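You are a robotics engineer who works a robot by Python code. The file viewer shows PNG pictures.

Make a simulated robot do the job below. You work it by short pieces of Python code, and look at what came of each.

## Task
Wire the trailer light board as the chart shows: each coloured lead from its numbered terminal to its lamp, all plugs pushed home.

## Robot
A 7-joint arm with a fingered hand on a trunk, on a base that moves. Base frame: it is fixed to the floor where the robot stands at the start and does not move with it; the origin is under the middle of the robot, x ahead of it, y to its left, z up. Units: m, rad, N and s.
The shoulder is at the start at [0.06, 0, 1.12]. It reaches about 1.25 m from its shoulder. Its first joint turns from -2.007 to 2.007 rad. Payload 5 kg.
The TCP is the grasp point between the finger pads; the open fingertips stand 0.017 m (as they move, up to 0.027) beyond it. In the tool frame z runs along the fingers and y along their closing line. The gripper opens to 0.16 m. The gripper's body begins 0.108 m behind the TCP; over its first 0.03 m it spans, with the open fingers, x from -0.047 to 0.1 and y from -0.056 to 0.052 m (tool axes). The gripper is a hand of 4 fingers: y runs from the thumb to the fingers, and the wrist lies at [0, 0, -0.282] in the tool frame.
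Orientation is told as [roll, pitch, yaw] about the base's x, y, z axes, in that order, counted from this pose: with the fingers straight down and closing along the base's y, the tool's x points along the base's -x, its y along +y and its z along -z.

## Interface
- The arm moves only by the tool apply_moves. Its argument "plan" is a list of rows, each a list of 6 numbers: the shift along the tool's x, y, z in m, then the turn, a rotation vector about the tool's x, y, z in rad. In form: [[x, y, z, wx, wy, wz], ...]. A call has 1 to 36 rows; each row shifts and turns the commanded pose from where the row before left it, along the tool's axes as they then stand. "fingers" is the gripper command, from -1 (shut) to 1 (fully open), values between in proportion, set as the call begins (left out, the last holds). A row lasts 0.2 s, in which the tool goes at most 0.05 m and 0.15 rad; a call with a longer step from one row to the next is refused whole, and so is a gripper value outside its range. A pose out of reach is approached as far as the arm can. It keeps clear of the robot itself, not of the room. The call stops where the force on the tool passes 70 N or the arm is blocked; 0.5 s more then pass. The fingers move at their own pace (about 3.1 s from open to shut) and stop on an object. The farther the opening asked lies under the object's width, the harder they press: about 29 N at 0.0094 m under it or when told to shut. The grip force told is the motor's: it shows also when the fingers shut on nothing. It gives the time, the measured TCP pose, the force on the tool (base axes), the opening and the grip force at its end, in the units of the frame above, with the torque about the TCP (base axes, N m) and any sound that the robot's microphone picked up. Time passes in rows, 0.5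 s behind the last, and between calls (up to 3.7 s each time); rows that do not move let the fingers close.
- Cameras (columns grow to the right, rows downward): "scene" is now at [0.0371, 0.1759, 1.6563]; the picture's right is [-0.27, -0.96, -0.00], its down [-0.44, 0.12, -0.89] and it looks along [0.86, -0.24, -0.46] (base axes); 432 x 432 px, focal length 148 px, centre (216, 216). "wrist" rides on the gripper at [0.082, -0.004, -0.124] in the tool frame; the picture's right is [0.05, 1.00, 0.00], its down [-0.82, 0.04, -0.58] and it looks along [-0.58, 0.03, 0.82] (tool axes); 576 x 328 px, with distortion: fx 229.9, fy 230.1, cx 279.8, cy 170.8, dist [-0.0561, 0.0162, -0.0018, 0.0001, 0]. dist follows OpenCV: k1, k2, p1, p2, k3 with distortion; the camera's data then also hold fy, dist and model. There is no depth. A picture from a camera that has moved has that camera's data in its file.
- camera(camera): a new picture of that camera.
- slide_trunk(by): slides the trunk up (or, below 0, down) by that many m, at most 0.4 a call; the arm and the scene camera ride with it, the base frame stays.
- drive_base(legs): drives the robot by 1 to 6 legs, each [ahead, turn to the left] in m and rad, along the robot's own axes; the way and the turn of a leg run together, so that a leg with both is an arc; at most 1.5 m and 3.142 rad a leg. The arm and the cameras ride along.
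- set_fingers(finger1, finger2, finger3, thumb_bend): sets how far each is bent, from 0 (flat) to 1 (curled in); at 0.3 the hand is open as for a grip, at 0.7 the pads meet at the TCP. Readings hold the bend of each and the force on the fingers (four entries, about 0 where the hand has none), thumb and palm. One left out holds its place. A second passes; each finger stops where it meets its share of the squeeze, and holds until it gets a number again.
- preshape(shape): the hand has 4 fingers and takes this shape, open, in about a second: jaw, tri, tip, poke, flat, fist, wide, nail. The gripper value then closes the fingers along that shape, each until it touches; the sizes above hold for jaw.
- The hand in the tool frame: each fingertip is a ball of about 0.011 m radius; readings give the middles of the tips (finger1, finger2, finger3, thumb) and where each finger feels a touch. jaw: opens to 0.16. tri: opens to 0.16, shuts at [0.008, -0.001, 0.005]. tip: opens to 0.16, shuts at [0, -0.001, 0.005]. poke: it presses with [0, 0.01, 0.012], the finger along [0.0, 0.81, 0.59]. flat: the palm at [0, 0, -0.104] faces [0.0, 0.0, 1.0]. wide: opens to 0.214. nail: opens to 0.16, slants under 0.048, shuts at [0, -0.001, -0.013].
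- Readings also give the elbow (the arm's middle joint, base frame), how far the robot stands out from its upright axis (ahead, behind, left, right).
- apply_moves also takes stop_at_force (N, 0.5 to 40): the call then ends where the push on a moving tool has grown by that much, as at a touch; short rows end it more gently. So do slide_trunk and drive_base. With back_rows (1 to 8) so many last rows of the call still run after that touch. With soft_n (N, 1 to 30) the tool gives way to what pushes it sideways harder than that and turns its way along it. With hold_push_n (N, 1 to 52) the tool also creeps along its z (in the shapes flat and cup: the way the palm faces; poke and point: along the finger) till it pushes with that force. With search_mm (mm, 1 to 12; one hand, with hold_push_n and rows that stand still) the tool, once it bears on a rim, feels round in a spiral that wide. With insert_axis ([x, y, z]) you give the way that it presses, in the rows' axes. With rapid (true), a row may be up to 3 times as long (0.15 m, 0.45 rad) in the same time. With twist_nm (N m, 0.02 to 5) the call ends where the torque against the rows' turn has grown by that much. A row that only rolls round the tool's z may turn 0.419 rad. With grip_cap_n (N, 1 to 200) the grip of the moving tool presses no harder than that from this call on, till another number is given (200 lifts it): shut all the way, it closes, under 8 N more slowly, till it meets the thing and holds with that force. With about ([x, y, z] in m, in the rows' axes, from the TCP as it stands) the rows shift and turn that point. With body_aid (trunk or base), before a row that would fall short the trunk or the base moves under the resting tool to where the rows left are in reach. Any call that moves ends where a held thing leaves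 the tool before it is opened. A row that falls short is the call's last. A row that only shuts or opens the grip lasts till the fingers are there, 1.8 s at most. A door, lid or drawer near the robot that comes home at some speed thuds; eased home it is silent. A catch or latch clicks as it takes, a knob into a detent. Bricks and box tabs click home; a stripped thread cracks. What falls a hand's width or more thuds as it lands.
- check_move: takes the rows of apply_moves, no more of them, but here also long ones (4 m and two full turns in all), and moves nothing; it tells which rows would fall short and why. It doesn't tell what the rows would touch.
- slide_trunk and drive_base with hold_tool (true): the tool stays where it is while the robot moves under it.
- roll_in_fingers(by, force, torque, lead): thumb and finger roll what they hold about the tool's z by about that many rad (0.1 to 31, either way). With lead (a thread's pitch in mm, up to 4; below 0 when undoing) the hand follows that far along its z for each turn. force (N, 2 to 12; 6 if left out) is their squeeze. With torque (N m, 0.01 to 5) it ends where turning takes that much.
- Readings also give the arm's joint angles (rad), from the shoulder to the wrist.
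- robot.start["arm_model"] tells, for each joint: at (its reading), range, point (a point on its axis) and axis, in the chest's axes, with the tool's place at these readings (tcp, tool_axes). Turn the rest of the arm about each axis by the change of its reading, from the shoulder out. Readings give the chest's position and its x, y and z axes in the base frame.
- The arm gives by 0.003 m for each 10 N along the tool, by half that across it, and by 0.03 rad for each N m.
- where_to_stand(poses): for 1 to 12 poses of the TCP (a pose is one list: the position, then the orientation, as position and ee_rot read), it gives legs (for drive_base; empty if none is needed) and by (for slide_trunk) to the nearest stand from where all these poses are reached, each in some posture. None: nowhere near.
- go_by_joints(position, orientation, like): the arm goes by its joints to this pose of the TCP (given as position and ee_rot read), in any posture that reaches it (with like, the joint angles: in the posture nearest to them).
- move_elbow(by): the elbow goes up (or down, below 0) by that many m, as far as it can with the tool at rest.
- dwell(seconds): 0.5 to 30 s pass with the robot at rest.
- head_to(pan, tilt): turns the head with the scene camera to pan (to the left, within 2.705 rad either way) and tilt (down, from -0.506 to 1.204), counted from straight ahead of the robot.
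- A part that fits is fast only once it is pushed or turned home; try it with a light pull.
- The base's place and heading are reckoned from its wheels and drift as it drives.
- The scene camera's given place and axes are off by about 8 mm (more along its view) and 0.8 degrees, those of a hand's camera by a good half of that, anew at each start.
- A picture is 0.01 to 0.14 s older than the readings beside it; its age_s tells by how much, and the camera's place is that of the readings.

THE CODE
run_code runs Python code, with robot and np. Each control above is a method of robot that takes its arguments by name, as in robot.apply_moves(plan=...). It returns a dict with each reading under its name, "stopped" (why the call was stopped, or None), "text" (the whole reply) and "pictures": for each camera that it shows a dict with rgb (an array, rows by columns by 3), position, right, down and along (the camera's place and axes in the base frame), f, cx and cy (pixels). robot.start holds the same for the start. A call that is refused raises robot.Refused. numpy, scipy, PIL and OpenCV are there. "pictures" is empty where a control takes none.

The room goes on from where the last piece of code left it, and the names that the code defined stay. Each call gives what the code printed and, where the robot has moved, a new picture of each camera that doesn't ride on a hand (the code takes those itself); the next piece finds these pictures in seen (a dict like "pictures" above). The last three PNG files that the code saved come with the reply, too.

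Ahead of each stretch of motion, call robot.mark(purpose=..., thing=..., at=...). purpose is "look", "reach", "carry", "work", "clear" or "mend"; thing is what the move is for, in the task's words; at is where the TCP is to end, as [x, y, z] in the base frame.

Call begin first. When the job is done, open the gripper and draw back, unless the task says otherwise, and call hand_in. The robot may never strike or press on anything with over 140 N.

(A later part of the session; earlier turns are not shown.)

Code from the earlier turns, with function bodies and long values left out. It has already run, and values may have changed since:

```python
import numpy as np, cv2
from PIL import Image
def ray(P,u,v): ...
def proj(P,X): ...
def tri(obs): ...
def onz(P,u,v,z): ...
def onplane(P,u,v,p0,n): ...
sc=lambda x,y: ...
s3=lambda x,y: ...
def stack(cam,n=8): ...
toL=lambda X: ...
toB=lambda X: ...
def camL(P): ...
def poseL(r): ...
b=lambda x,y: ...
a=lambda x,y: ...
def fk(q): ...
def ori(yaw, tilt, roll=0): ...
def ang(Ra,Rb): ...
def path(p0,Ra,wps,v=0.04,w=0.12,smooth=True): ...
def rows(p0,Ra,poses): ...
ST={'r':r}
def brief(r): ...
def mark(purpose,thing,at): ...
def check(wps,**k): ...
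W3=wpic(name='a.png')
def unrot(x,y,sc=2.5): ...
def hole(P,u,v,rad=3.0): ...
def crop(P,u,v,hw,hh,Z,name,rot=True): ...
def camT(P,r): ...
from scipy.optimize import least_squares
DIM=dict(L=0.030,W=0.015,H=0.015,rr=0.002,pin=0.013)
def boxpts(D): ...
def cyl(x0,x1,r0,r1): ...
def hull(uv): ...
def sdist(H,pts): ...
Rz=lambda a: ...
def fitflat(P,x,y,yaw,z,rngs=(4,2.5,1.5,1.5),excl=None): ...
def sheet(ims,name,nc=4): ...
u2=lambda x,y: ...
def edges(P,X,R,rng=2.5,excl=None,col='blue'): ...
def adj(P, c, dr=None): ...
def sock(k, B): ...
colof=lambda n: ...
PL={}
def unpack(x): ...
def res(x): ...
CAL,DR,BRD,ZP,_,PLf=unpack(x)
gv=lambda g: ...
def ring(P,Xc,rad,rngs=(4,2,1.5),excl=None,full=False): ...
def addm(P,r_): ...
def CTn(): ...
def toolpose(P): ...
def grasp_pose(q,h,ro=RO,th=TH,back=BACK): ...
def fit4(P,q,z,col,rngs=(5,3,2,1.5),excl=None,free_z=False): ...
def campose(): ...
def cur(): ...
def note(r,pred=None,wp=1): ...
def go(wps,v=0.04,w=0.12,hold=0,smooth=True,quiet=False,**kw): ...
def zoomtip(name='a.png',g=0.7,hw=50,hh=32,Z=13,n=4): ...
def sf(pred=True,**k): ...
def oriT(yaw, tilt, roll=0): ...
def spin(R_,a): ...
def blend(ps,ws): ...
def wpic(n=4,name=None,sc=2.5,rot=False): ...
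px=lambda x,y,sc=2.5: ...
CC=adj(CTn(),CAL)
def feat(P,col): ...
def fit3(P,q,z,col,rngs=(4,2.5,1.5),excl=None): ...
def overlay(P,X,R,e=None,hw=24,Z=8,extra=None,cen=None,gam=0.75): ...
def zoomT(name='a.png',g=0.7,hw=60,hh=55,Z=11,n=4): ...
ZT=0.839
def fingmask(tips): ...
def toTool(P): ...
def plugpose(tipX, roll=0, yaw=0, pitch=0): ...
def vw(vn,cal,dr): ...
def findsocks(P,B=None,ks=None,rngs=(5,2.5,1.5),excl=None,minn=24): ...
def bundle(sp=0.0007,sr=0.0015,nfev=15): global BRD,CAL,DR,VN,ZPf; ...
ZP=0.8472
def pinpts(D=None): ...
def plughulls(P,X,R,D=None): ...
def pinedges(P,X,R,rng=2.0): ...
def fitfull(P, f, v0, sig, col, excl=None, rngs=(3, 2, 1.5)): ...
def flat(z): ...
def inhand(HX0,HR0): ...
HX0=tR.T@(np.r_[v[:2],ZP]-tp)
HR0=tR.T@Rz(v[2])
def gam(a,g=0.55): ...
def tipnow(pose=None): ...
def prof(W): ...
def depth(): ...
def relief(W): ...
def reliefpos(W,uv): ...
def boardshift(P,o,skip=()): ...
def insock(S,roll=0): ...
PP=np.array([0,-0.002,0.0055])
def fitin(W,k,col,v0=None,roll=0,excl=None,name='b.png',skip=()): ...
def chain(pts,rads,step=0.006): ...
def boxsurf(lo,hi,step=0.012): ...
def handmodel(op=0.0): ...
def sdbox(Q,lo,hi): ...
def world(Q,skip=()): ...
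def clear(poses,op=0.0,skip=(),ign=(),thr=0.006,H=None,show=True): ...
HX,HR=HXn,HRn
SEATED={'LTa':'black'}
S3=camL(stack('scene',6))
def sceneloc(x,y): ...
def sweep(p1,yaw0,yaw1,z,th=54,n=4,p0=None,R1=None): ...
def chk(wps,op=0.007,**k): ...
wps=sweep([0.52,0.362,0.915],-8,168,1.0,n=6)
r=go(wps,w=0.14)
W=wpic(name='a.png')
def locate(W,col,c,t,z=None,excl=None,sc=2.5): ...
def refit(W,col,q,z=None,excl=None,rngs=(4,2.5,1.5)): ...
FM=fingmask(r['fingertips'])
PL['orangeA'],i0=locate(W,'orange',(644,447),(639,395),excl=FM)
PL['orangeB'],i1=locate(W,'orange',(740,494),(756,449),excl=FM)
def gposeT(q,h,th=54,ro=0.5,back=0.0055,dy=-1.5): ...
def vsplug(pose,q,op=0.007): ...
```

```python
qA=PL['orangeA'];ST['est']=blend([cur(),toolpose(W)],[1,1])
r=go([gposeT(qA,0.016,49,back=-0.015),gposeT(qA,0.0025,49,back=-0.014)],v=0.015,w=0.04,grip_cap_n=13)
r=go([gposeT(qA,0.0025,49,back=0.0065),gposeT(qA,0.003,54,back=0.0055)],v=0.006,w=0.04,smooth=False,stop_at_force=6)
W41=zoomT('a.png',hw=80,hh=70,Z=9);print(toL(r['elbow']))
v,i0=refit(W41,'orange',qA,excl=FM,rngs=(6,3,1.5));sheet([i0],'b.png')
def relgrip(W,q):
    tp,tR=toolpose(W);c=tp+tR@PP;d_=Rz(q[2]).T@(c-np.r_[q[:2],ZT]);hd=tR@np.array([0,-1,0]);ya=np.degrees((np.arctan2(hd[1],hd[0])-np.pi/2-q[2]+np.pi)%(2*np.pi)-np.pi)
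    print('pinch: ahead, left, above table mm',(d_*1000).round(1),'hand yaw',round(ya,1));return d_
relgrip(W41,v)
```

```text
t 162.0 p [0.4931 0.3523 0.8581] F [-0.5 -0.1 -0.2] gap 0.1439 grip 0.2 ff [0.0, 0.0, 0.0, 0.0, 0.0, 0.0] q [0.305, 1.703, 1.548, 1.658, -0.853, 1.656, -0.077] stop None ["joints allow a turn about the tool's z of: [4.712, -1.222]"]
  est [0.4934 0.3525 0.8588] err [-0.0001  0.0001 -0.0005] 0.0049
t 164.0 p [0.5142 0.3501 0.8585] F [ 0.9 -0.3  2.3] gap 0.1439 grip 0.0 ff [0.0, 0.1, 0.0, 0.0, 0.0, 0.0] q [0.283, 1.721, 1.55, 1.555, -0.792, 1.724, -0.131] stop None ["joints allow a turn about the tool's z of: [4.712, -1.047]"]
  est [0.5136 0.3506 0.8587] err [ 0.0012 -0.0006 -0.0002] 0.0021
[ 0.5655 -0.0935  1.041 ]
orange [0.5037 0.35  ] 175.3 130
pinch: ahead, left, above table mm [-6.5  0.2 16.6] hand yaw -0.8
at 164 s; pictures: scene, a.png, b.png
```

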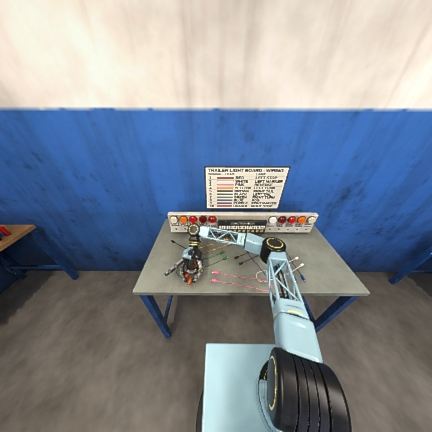

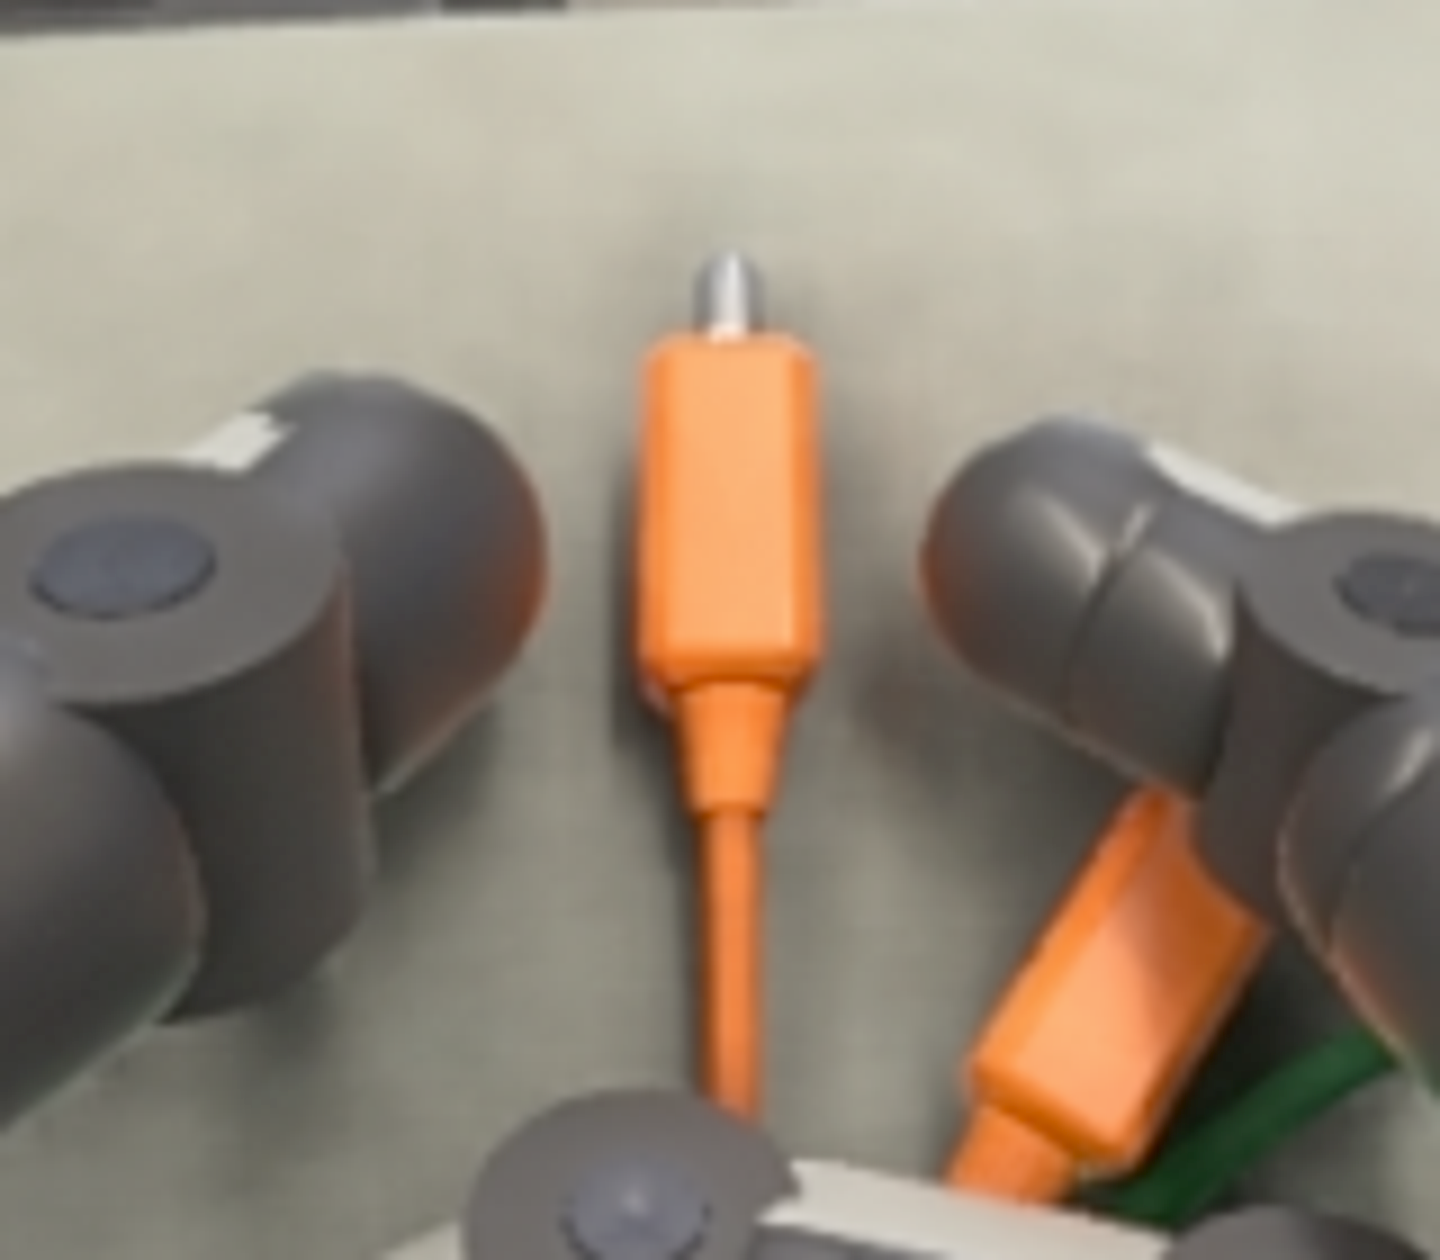

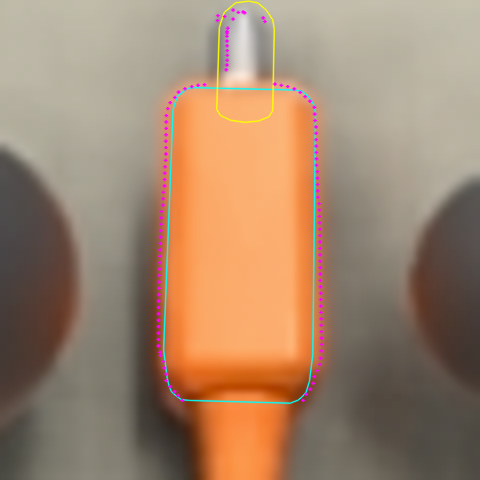

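```python
qA=np.r_[v[:2],np.radians(176)];ST['est']=blend([cur(),toolpose(W41)],[1,1])
r=go([gposeT(qA,0.002,51),gposeT(qA,-0.004,51)],v=0.002,w=0.04,smooth=False,stop_at_force=4)
p_,R_=cur();print('tips z',[(p_+R_@np.array(t))[2].round(4) for t in r['fingertips']],[(p_+R_@np.array(t))[2].round(4) for t in r.get('touch',[]) if t])
W42=zoomT('a.png',hw=80,hh=70,Z=9)
```

```text
t 165.5 p [0.5125 0.3514 0.8588] F [-0.5 -0.4  3. ] gap 0.1441 grip 0.6 ff [0.1, 0.2, 0.1, 0.0, 0.7, 0.0] q [0.288, 1.7, 1.543, 1.588, -0.824, 1.695, -0.124] stop stopped in row 5: the force on the tool changed by as much as was asked; the commanded pose now lies on the row's line, as far along as the tool got ['touch: [-, -, -, [-0.0077, -0.0301, 0.019]]', "joints allow a turn about the tool's z of: [4.712, -1.222]", "stopped in row 5: the force on the tool changed by as much as was asked; the commanded pose now lies on the row's line, as far along as the tool got"]
  est [0.5129 0.3518 0.8585] err [-0.0011  0.0001  0.0069] 0.0031
tips z [np.float64(0.892), np.float64(0.853), np.float64(0.8681), np.float64(0.8556)] [np.float64(0.8408)]
at 165 s; pictures: scene, a.png
```

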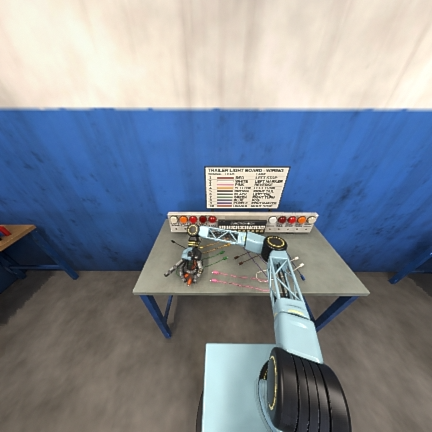

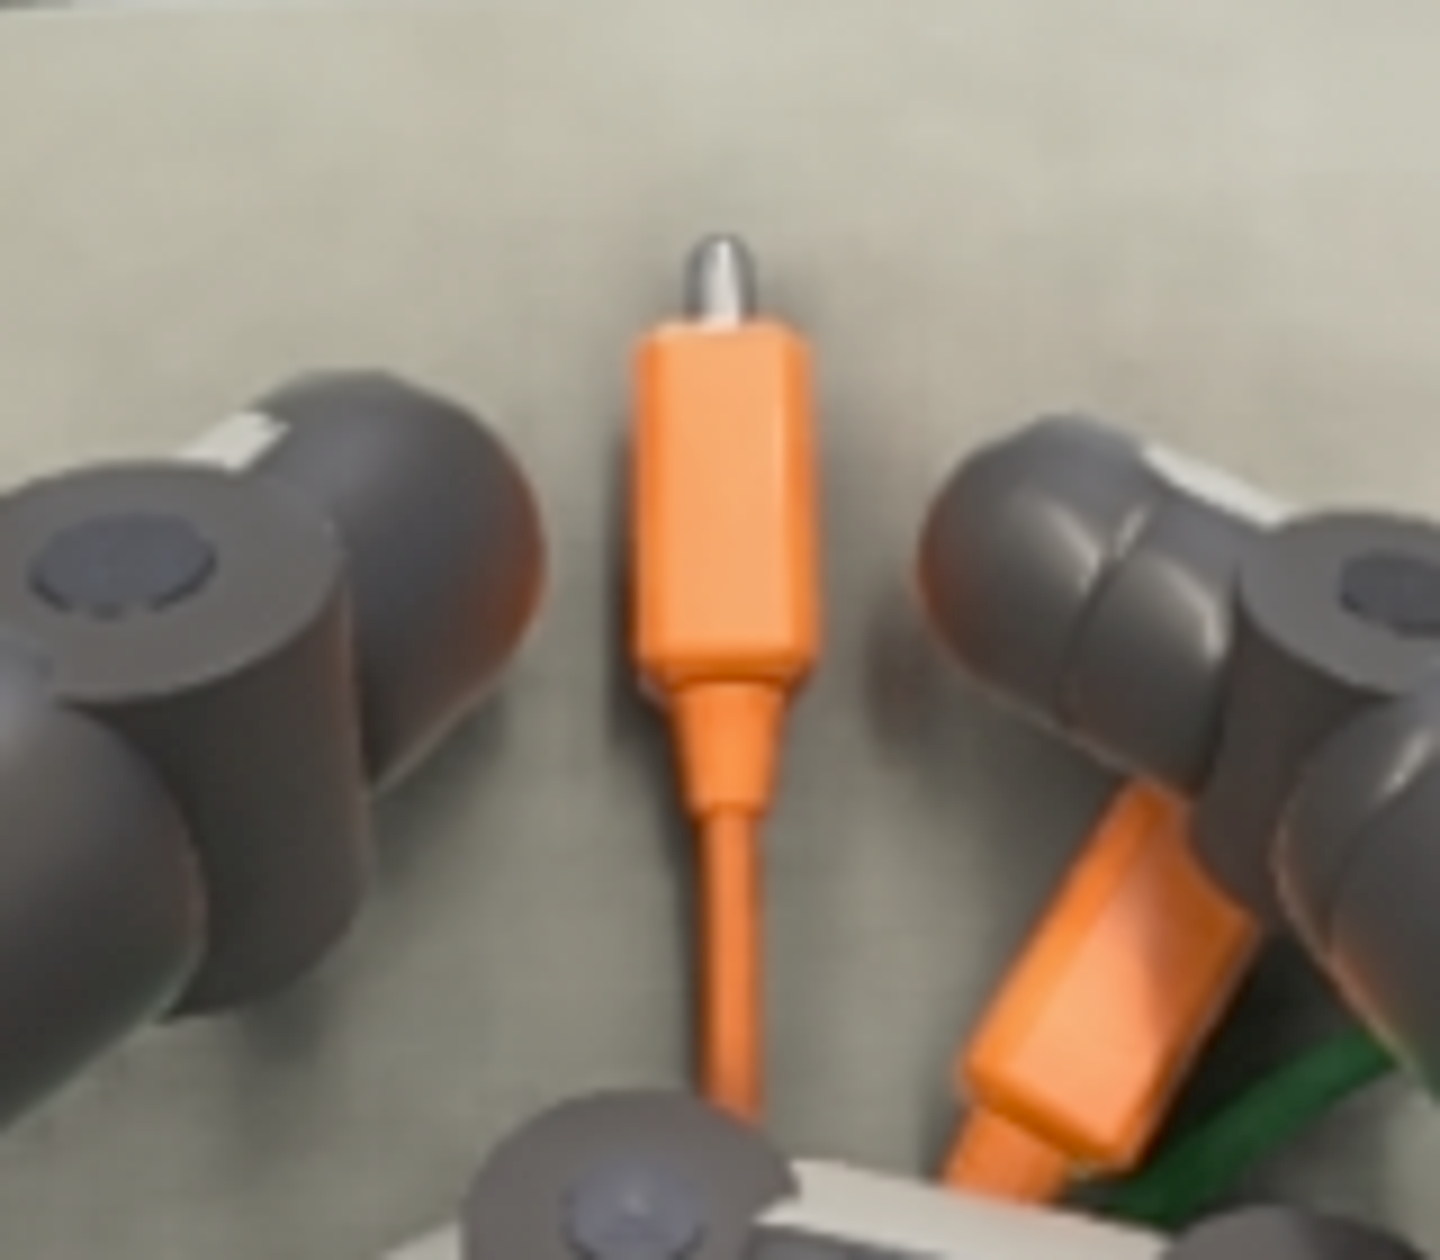

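```python
ZT=0.8405
def fitfull(P,f,v0,sig,col,excl=None,rngs=(3,2,1.5),pinw=0.5):
    v0=np.r_[v0,0.0];v=v0.copy();sig=np.r_[sig,0.5]
    for rg in rngs:
        X,R_=f(v[:-1]);e=edges(P,X,R_,rg,excl,col);e2=pinedges(P,X,R_,min(rg,2.0)) if pinw else np.zeros((0,2))
        if len(e2) and rg<=2:e2=e2[sdist(plughulls(P,X,R_)[2],e2)>-0.9]
        def rs(q):
            Hs=plughulls(P,*f(q[:-1]));a=np.r_[sdist(Hs[0],e)-q[-1] if len(e) else [],pinw*sdist(Hs[2],e2) if len(e2) else []]
            a=np.sign(a)*np.sqrt(2*0.16*(np.sqrt(1+(a/0.4)**2)-1))
            return np.r_[a,(q-v0)/sig*0.8]
        v=least_squares(rs,v,x_scale=sig).x
    return v[:-1],np.r_[e,e2]
def closeon(W0,col,q):
    global HX0,HR0,HX,HR,FM,UH
    for i in range(3):
        r=sf(finger2=0.72,thumb_bend=0.72)
        if r['finger forces'][1]>2 and r['bend'][1]>0.67 and r['bend'][3]>0.66:break
    FM=fingmask(r['fingertips']);Wc=wpic()
    v,im=refit(Wc,col,q,excl=FM,rngs=(3,2,1.5));d_=relgrip(Wc,v)
    tp,tR=toolpose(Wc)
    # height from the pinch itself: the plug's top lies about 0.6 mm under the middle of the tips
    z=(tp+tR@PP)[2]-0.0006-DIM['H']/2;v,im=refit(Wc,col,v,z,excl=FM,rngs=(2,1.5))
    HX0=tR.T@(np.r_[v[:2],z]-tp);HR0=tR.T@Rz(v[2]);HX,HR=HX0,HR0;UH=np.zeros(5)
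    return r,Wc,im
def handfit(W,col,u0=None):
    global HX,HR,UH
    f=inhand(HX0,HR0);Q=toTool(W);sig=np.array([.0006,.002,.15,.06,.03])
    u0=UH if u0 is None else u0
    u,e=fitfull(Q,lambda v:f(v+u0),np.zeros(5),sig,col,FM);u=u+u0
    HX,HR=f(u);UH=u;print('in hand: slide,side mm',(u[:2]*1000).round(1),'yaw,pitch,roll',np.degrees(u[2:]).round(1),len(e))
    return overlay(Q,HX,HR,e,hw=40,Z=8)
r,Wc,i0=closeon(W42,'orange',qA)
mark('carry','orange lead',sock('10',BRD)-[0.02,0,0])
p_,R_=cur();r=go([(p_+[0,0,0.04],R_)],v=0.01)
W=wpic();i1=handfit(W,'orange');sheet([i0,i1],'b.png')
Image.fromarray(W['rgb']).resize((1440,820),Image.BICUBIC).save('a.png')
```

```text
t 166.7 p [0.5132 0.3508 0.8578] F [0.7 0.2 4.6] gap 0.14 grip 4.3 ff [0.0, 2.8, 0.0, 0.0, 4.0, 0.0] q [0.288, 1.698, 1.545, 1.587, -0.822, 1.695, -0.124] stop None ['mean force: [0.44, -0.41, 3.33]', 'touch: [-, [-0.003, 0.0069, 0.0032], -, [-0.0046, -0.02, 0.0149]]']
   [[0.03, 0.1279, -0.0176], [0.0012, 0.0109, 0.005], [-0.0307, -0.0257, -0.0525], [0.0, -0.0222, 0.0049]] [0.0, 0.7, 1.0, 0.66]
t 167.8 p [0.5133 0.3504 0.8578] F [ 0.3 -1.3  4.5] gap 0.1383 grip 8.3 ff [0.0, 7.4, 0.0, 0.0, 8.8, 0.0] q [0.288, 1.698, 1.545, 1.587, -0.822, 1.696, -0.124] stop None ['mean force: [0.88, -0.2, 4.18]', 'touch: [-, [-0.002, 0.0047, 0.005], -, [-0.0026, -0.0128, 0.0105]]']
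   [[0.03, 0.1279, -0.0176], [0.0007, 0.0106, 0.0059], [-0.0307, -0.0257, -0.0525], [-0.0011, -0.0189, 0.0053]] [0.0, 0.7, 1.0, 0.67]
orange [0.5049 0.3487] 172.7 39
pinch: ahead, left, above table mm [-5.8 -2.  13.3] hand yaw 1.8
orange [0.505  0.3486] 172.4 40
t 169.7 p [0.5129 0.3514 0.8982] F [ 0.3 -1.  -0.8] gap 0.1379 grip 6.5 ff [0.1, 6.7, 0.1, 0.1, 6.5, 0.0] q [0.29, 1.662, 1.578, 1.597, -0.778, 1.712, -0.094] stop None ['touch: [-, [-0.0017, 0.003, 0.0059], -, [-0.0005, -0.0101, 0.0074]]', "joints allow a turn about the tool's z of: [4.712, -1.396]"]
  est [0.5136 0.3514 0.898 ] err [-0.0009  0.      0.0003] 0.0017
in hand: slide,side mm [0.  0.7] yaw,pitch,roll [ 4.4 -1.3 -1. ] 61
at 170 s; pictures: scene, b.png, a.png
```

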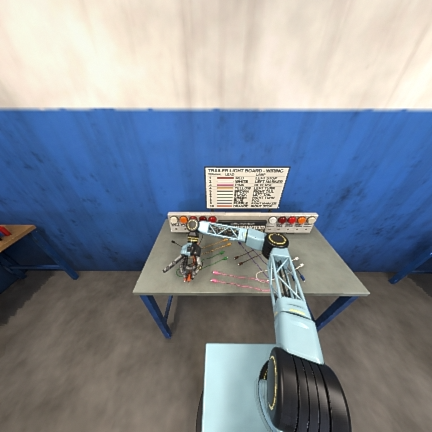

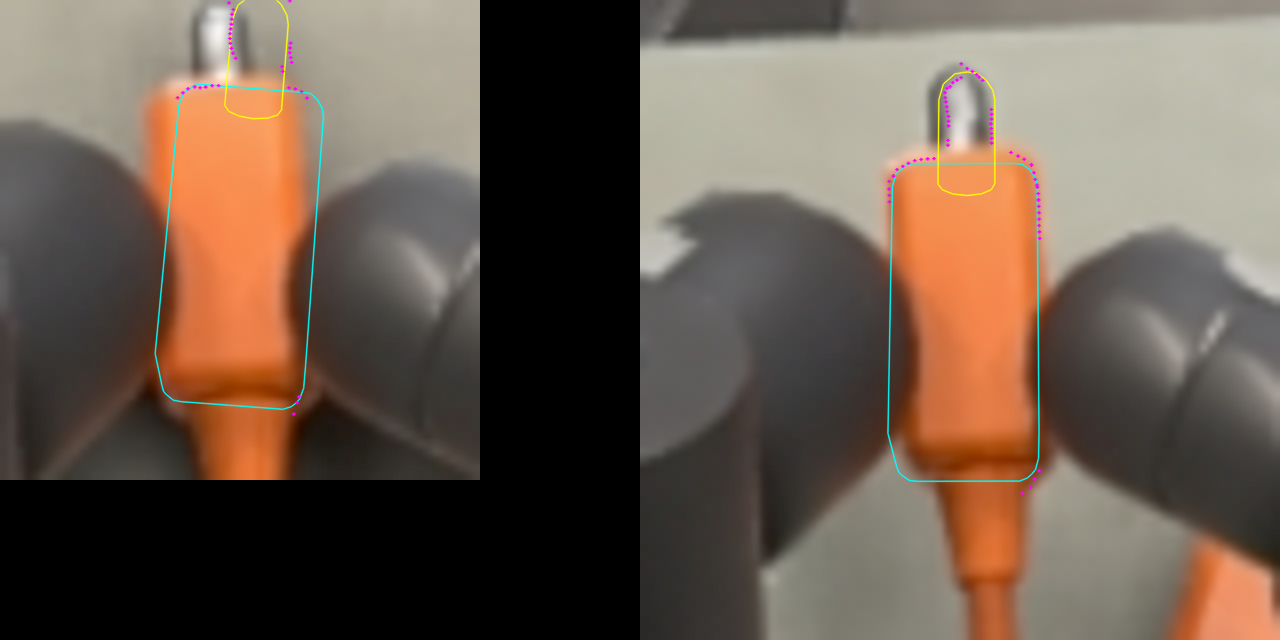

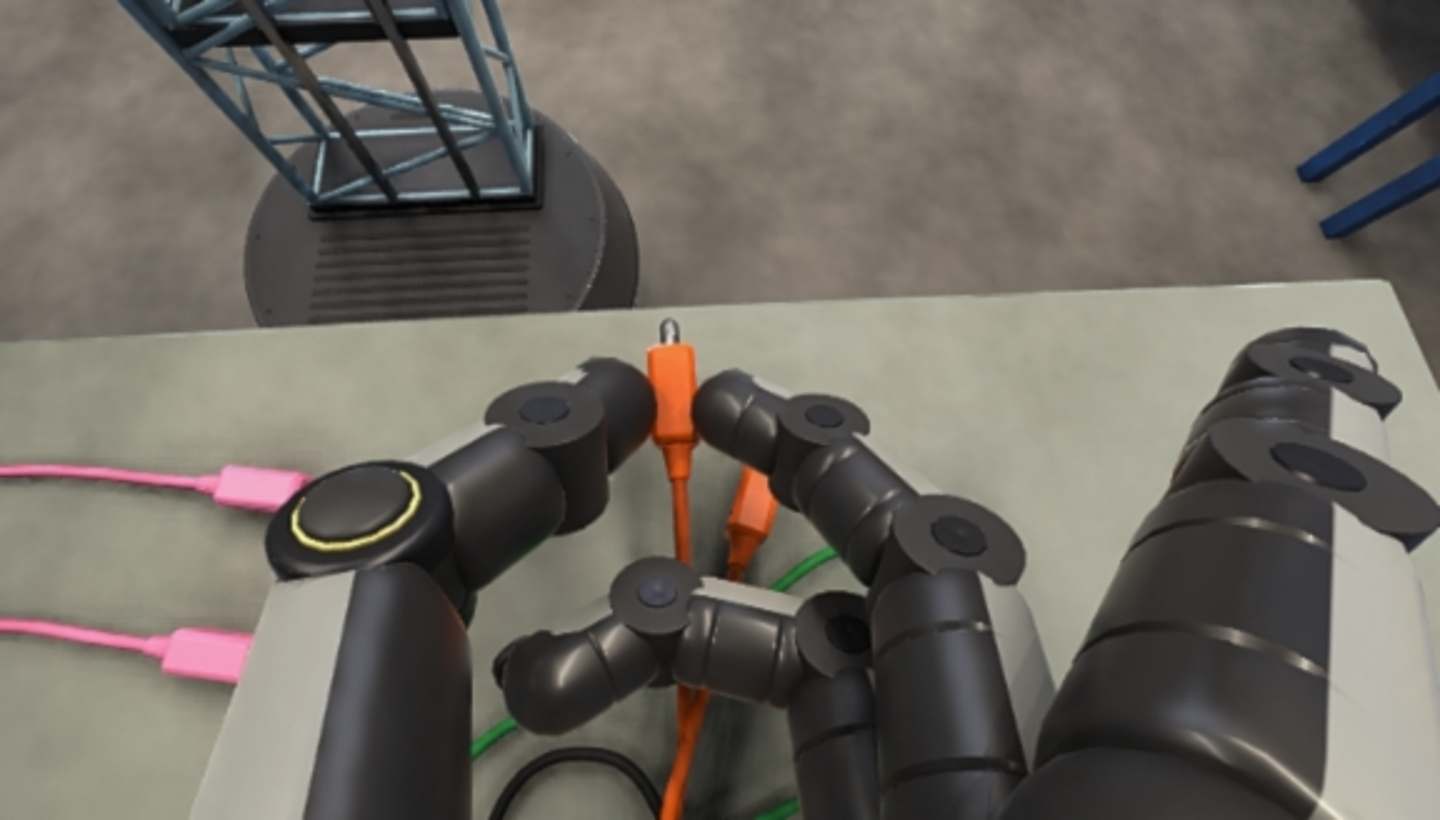

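```python
def relpts(): return cyl(-0.0125,-0.0236,0.0041,0.0030)
def plughulls(P,X,R,D=None):
    D=D or DIM
    f=lambda q:hull(proj(P,q@R.T+X))
    return f(boxpts(D)),f(relpts()),f(pinpts(D))
def cordhull(P,X,R): return hull(proj(P,cyl(-0.023,-0.030,0.0021,0.0021)@R.T+X))
def areafit(P,f,v0,sig,col,excl=None,stages=((9,2.0),(5,1.0),(3,0.6)),vprior=None):
    F=feat(P,col);v=np.r_[v0,0.2];vp=np.r_[v0 if vprior is None else vprior,0.2];sig=np.r_[sig,0.4]
    for band,s_ in stages:
        X,R_=f(v[:-1]);Hb,Hr,Hp=plughulls(P,X,R_);A=np.r_[Hb,Hr];lo=np.maximum(A.min(0)-band-2,0).astype(int);hi=np.minimum(A.max(0)+band+2,[575,327]).astype(int)
        gx,gy=np.meshgrid(np.arange(lo[0],hi[0]+1),np.arange(lo[1],hi[1]+1));pts=np.c_[gx.ravel(),gy.ravel()].astype(float)
        sd=np.minimum(sdist(Hb,pts),sdist(Hr,pts));Fv=F[gy.ravel(),gx.ravel()]
        ok=np.ones(len(pts),bool) if excl is None else ~excl(pts)
        fg=np.percentile(Fv[ok&(sd<-2)],55 if band<6 else 70) if (ok&(sd<-2)).sum()>10 else Fv.max();bg=np.median(Fv[ok&(sd>2.5)&(sd<band+3)])
        al=np.clip((Fv-bg)/(fg-bg),0,1);al=np.clip((al-0.15)/0.6,0,1)
        end=proj(P,X-R_[:,0]*0.026)[0];ax=proj(P,X)[0]-end
        ok&=(np.abs(sd)<band)&((pts-end)@ax>0)&~((sdist(Hp,pts)<1.5)&(sdist(Hb,pts)>1.5))
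        pts,al=pts[ok],al[ok]
        def rs(q):
            X,R_=f(q[:-1]);Hb,Hr,_=plughulls(P,X,R_)
            sd=np.minimum(np.minimum(sdist(Hb,pts),sdist(Hr,pts)),sdist(cordhull(P,X,R_),pts))-q[-1]
            return np.r_[1/(1+np.exp(np.clip(sd/s_*1.7,-30,30)))-al,(q-vp)/sig*0.35]
        s=least_squares(rs,v,x_scale=sig,max_nfev=25);v=s.x
    return v[:-1],float(np.sqrt(np.mean(s.fun**2))),v[-1]
def overlay(P,X,R,e=None,hw=24,Z=8,extra=None,cen=None,gam=0.8):
    u,v=proj(P,X)[0] if cen is None else cen
    x0,y0=int(round(u))-hw,int(round(v))-hw
    im=np.array(Image.fromarray(P['rgb']).crop((x0,y0,x0+2*hw,y0+2*hw)).resize((2*hw*Z,2*hw*Z),Image.BICUBIC))
    im=(255*(im/255.)**gam).astype(np.uint8)
    T=lambda q:np.round(((q-[x0,y0])+.5)*Z*16-8).astype(np.int32)
    for H,c in zip(plughulls(P,X,R),((0,255,255),(0,255,255),(255,0,0))):cv2.polylines(im,[T(H)],True,c,1,cv2.LINE_AA,4)
    for q in (extra if extra is not None else []):cv2.polylines(im,[T(q)],True,(0,255,0),1,cv2.LINE_AA,4)
    return im
def refit(W,col,q,z=None,excl=None,rngs=None,quiet=False):
    z=ZP if z is None else z;P=adj(W,CAL)
    v,rms,dl=areafit(P,flat(z),np.array(q[:3]),[.02,.02,.5],col,excl)
    if not quiet:print(col,v[:2],round(np.degrees(v[2]),1),'rms',round(rms,2),'dil',round(dl,2))
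    return v,overlay(P,np.r_[v[:2],z],Rz(v[2]),hw=42,Z=6)
def sethand(Wc,col,q):
    global HX0,HR0,HX,HR,UH
    v,im=refit(Wc,col,q,excl=FM,quiet=True);relgrip(Wc,v);tp,tR=toolpose(Wc)
    z=(tp+tR@PP)[2]-0.0006-DIM['H']/2;v,im=refit(Wc,col,v,z,excl=FM)
    HX0=tR.T@(np.r_[v[:2],z]-tp);HR0=tR.T@Rz(v[2]);HX,HR=HX0,HR0;UH=np.zeros(5);return im
def handfit(W,col):
    global HX,HR,UH
    f=inhand(HX0,HR0);Q=toTool(W)
    u,rms,dl=areafit(Q,f,UH,[.0005,.003,.2,.05,.02],col,FM,vprior=np.zeros(5))
    HX,HR=f(u);UH=u;print('in hand: slide,side mm',(u[:2]*1000).round(1),'yaw,pitch,roll',np.degrees(u[2:]).round(1),'rms',round(rms,2),'dil',round(dl,2))
    return overlay(Q,HX,HR,hw=42,Z=6)
i0=sethand(Wc,'orange',qA);i1=handfit(W,'orange');sheet([i0,i1],'b.png')
def closeon(col,q):
    global FM
    for i in range(3):
        r=sf(finger2=0.72,thumb_bend=0.72)
        ff=r['finger forces'];tt=r['fingertips']
        if ff[1]>3 and tt[1][1]-tt[3][1]<0.0325:break
    FM=fingmask(r['fingertips']);Wc=wpic();return r,Wc,sethand(Wc,col,q)
def reg(W,skip=(),quiet=False):
    # camera pose refined on the rings that it sees
    P=adj(W,CAL);o={k:q for k,q in findsocks(P).items() if k not in SEATED and k not in skip}
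    if len(o)<2:print('few rings',list(o))
    def rs(c):
        Q=adj(P,c);return np.concatenate([proj(Q,sock(k,BRD))[0]-q[0] for k,q in o.items()]+[c/([0.0012]*3+[0.0025]*3)*0.25])
    s=least_squares(rs,np.zeros(6),x_scale=0.001,loss='soft_l1',f_scale=0.4);Q=adj(P,s.x)
    M=np.stack([Q['right'],Q['down'],Q['along']],1);Rt=M@np.stack([CC['right'],CC['down'],CC['along']],1).T;pt=Q['position']-Rt@CC['position']
    if not quiet:print('reg',list(o),'res',np.abs(s.fun[:-6]).max().round(2) if o else None,'shift mm',((pt-toolpose(W)[0])*1000).round(1))
    return Q,(pt,Rt),o
CC=adj(CTn(),CAL)
S=sock('10',BRD);g=plugpose(S-[0.018,0,0])
yaw1=np.degrees(np.arctan2(g[1][1,2],g[1][0,2]))
wps=sweep(g[0]-[0.03,0,-0.01],174,yaw1,1.02,th=51,n=6)+[g]
chk(wps,op=0,w=0.12)
```

```text
pinch: ahead, left, above table mm [-6.3 -2.1 13.3] hand yaw -5.7
orange [0.5047 0.3478] 180.2 rms 0.11 dil 0.35
in hand: slide,side mm [ 0.5 -0.4] yaw,pitch,roll [ 0.4  0.2 -0.5] rms 0.11 dil -0.01
29 rows every row is in reach
clearance mm {}
at 170 s; pictures: scene, b.png
```

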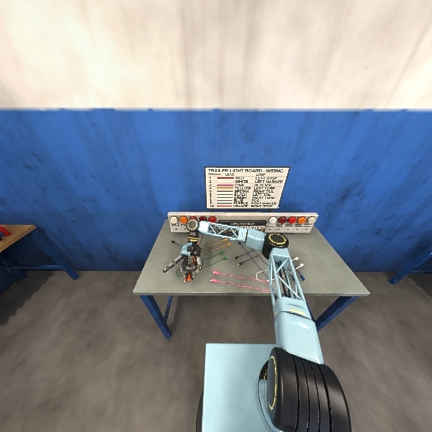

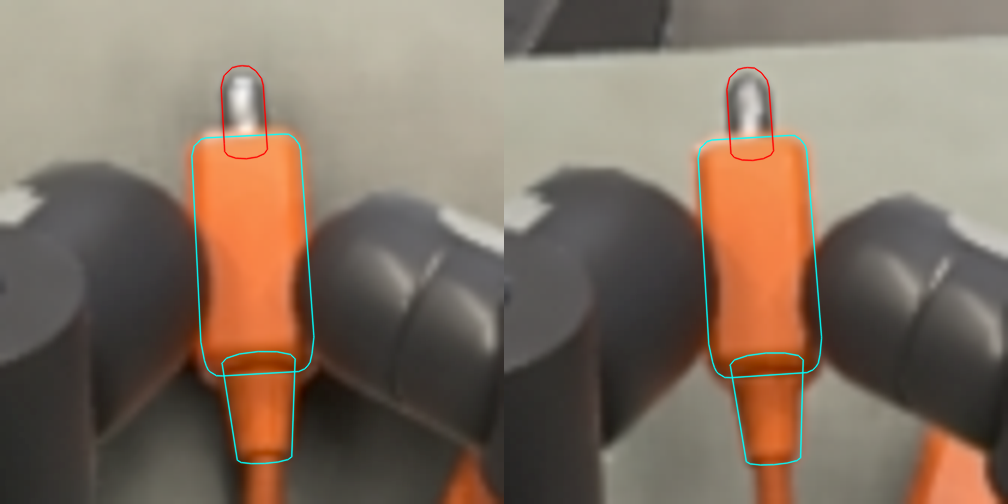

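```python
r=go(wps,w=0.12,hold=1);print(toL(r['elbow']),r['fingertips'])
def prealign(k,col,name='b.png'):
    W=wpic();im=handfit(W,col);Q,pose,o=reg(W);ST['est']=pose
    t=tipnow(pose)-sock(k,BRD);ax=pose[1]@HR[:,0]
    print('tip-socket mm',(t*1000).round(1),'yaw,pitch',np.degrees([np.arctan2(ax[1],ax[0])-BRD[3],np.arcsin(ax[2])]).round(1))
    big=np.array(Image.fromarray(W['rgb']).resize((885,504),Image.BICUBIC));sheet([np.hstack([im,big])],name);return W
W=prealign('10','orange')
def scenepic(name='a.png'):
    global S3
    S3=camL(stack('scene',6));Image.fromarray(S3['rgb']).crop((135,205,345,300)).resize((1680,760),Image.BICUBIC).save(name)
scenepic()
```

```text
t 174.5 p [ 0.7256 -0.0114  1.0121] F [0.2 0.6 1.3] gap 0.1315 grip 0.0 ff [0.1, 0.0, 0.0, 0.0, 0.1, 0.0] q [1.344, 1.061, 1.417, 2.187, -1.121, 0.283, 1.464] stop stopped in row 22: the held thing left the tool; the commanded pose is now the measured one ["joints allow a turn about the tool's z of: [3.665, -4.538]", 'heard: thud', 'stopped in row 22: the held thing left the tool; the commanded pose is now the measured one']
  est [ 0.7258 -0.0111  1.0119] err [-0.1091  0.1372  0.1069] 0.8635
[ 0.2221 -0.4175  1.355 ] [[0.03, 0.1279, -0.0176], [0.0, 0.0067, 0.0041], [-0.0307, -0.0257, -0.0525], [0.0, -0.0146, 0.0029]]
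in hand: slide,side mm [ 1.  -9.4] yaw,pitch,roll [ 2.7 -3.2  4.6] rms 0.55 dil 2.66
reg ['1', '2', '3', '4', '5', '6', '7', '8', '9', '10'] res 0.12 shift mm [ 0.8 -0.6 -0.3]
tip-socket mm [-135.   158.1  104.1] yaw,pitch [51.9 -3. ]
at 174 s; pictures: scene, b.png, a.png
```

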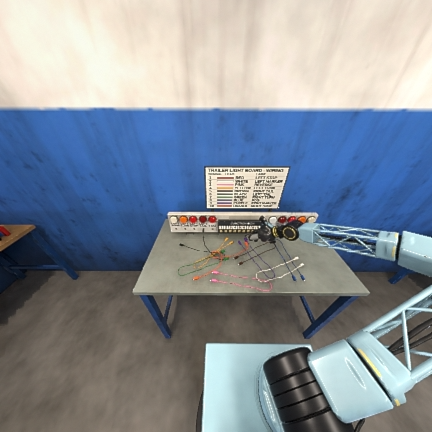

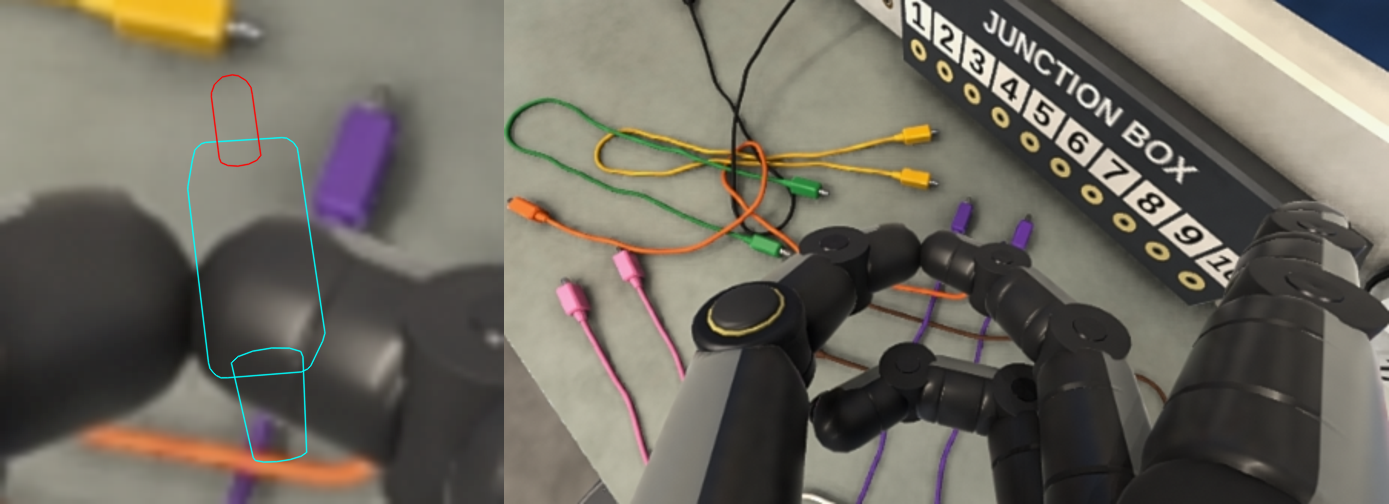

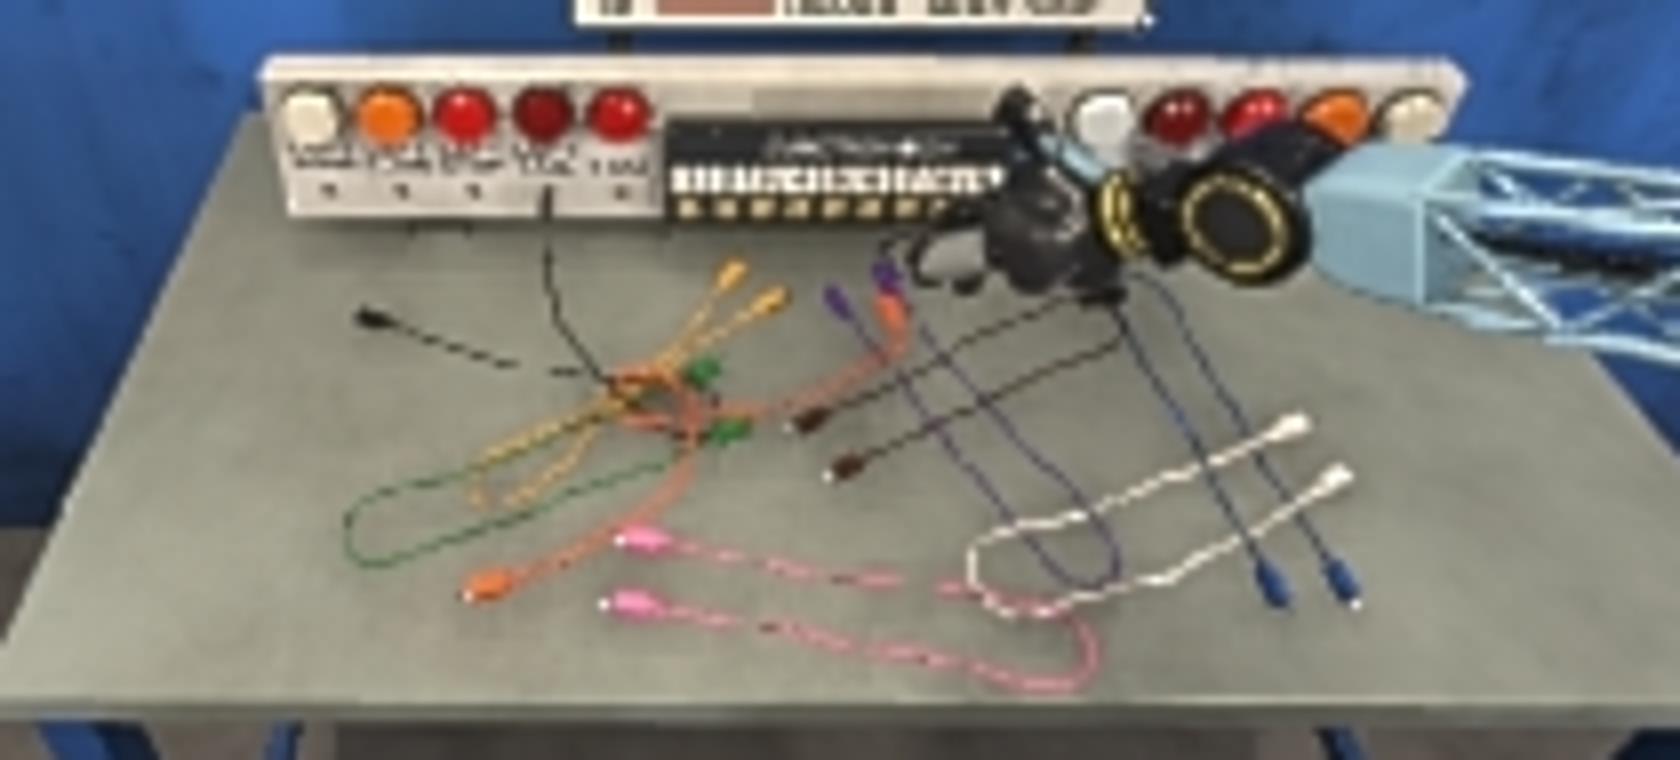

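```python
mark('mend','orange lead',[0.72,0.1,0.95])
W50=wpic(10)
def view(W,box,Z,name,g=0.85):
    im=np.array(Image.fromarray(W['rgb']).crop(box).resize((int((box[2]-box[0])*Z),int((box[3]-box[1])*Z)),Image.LANCZOS));Image.fromarray(gam(im,g)).save(name)
view(W50,(0,30,230,200),7,'a.png');view(W50,(120,65,215,175),13,'b.png')
view(W3,(490,100,576,220),12,'c.png');Image.open('c.png').rotate(180).save('c.png')
```

```text
at 174 s; pictures: a.png, b.png, c.png
```

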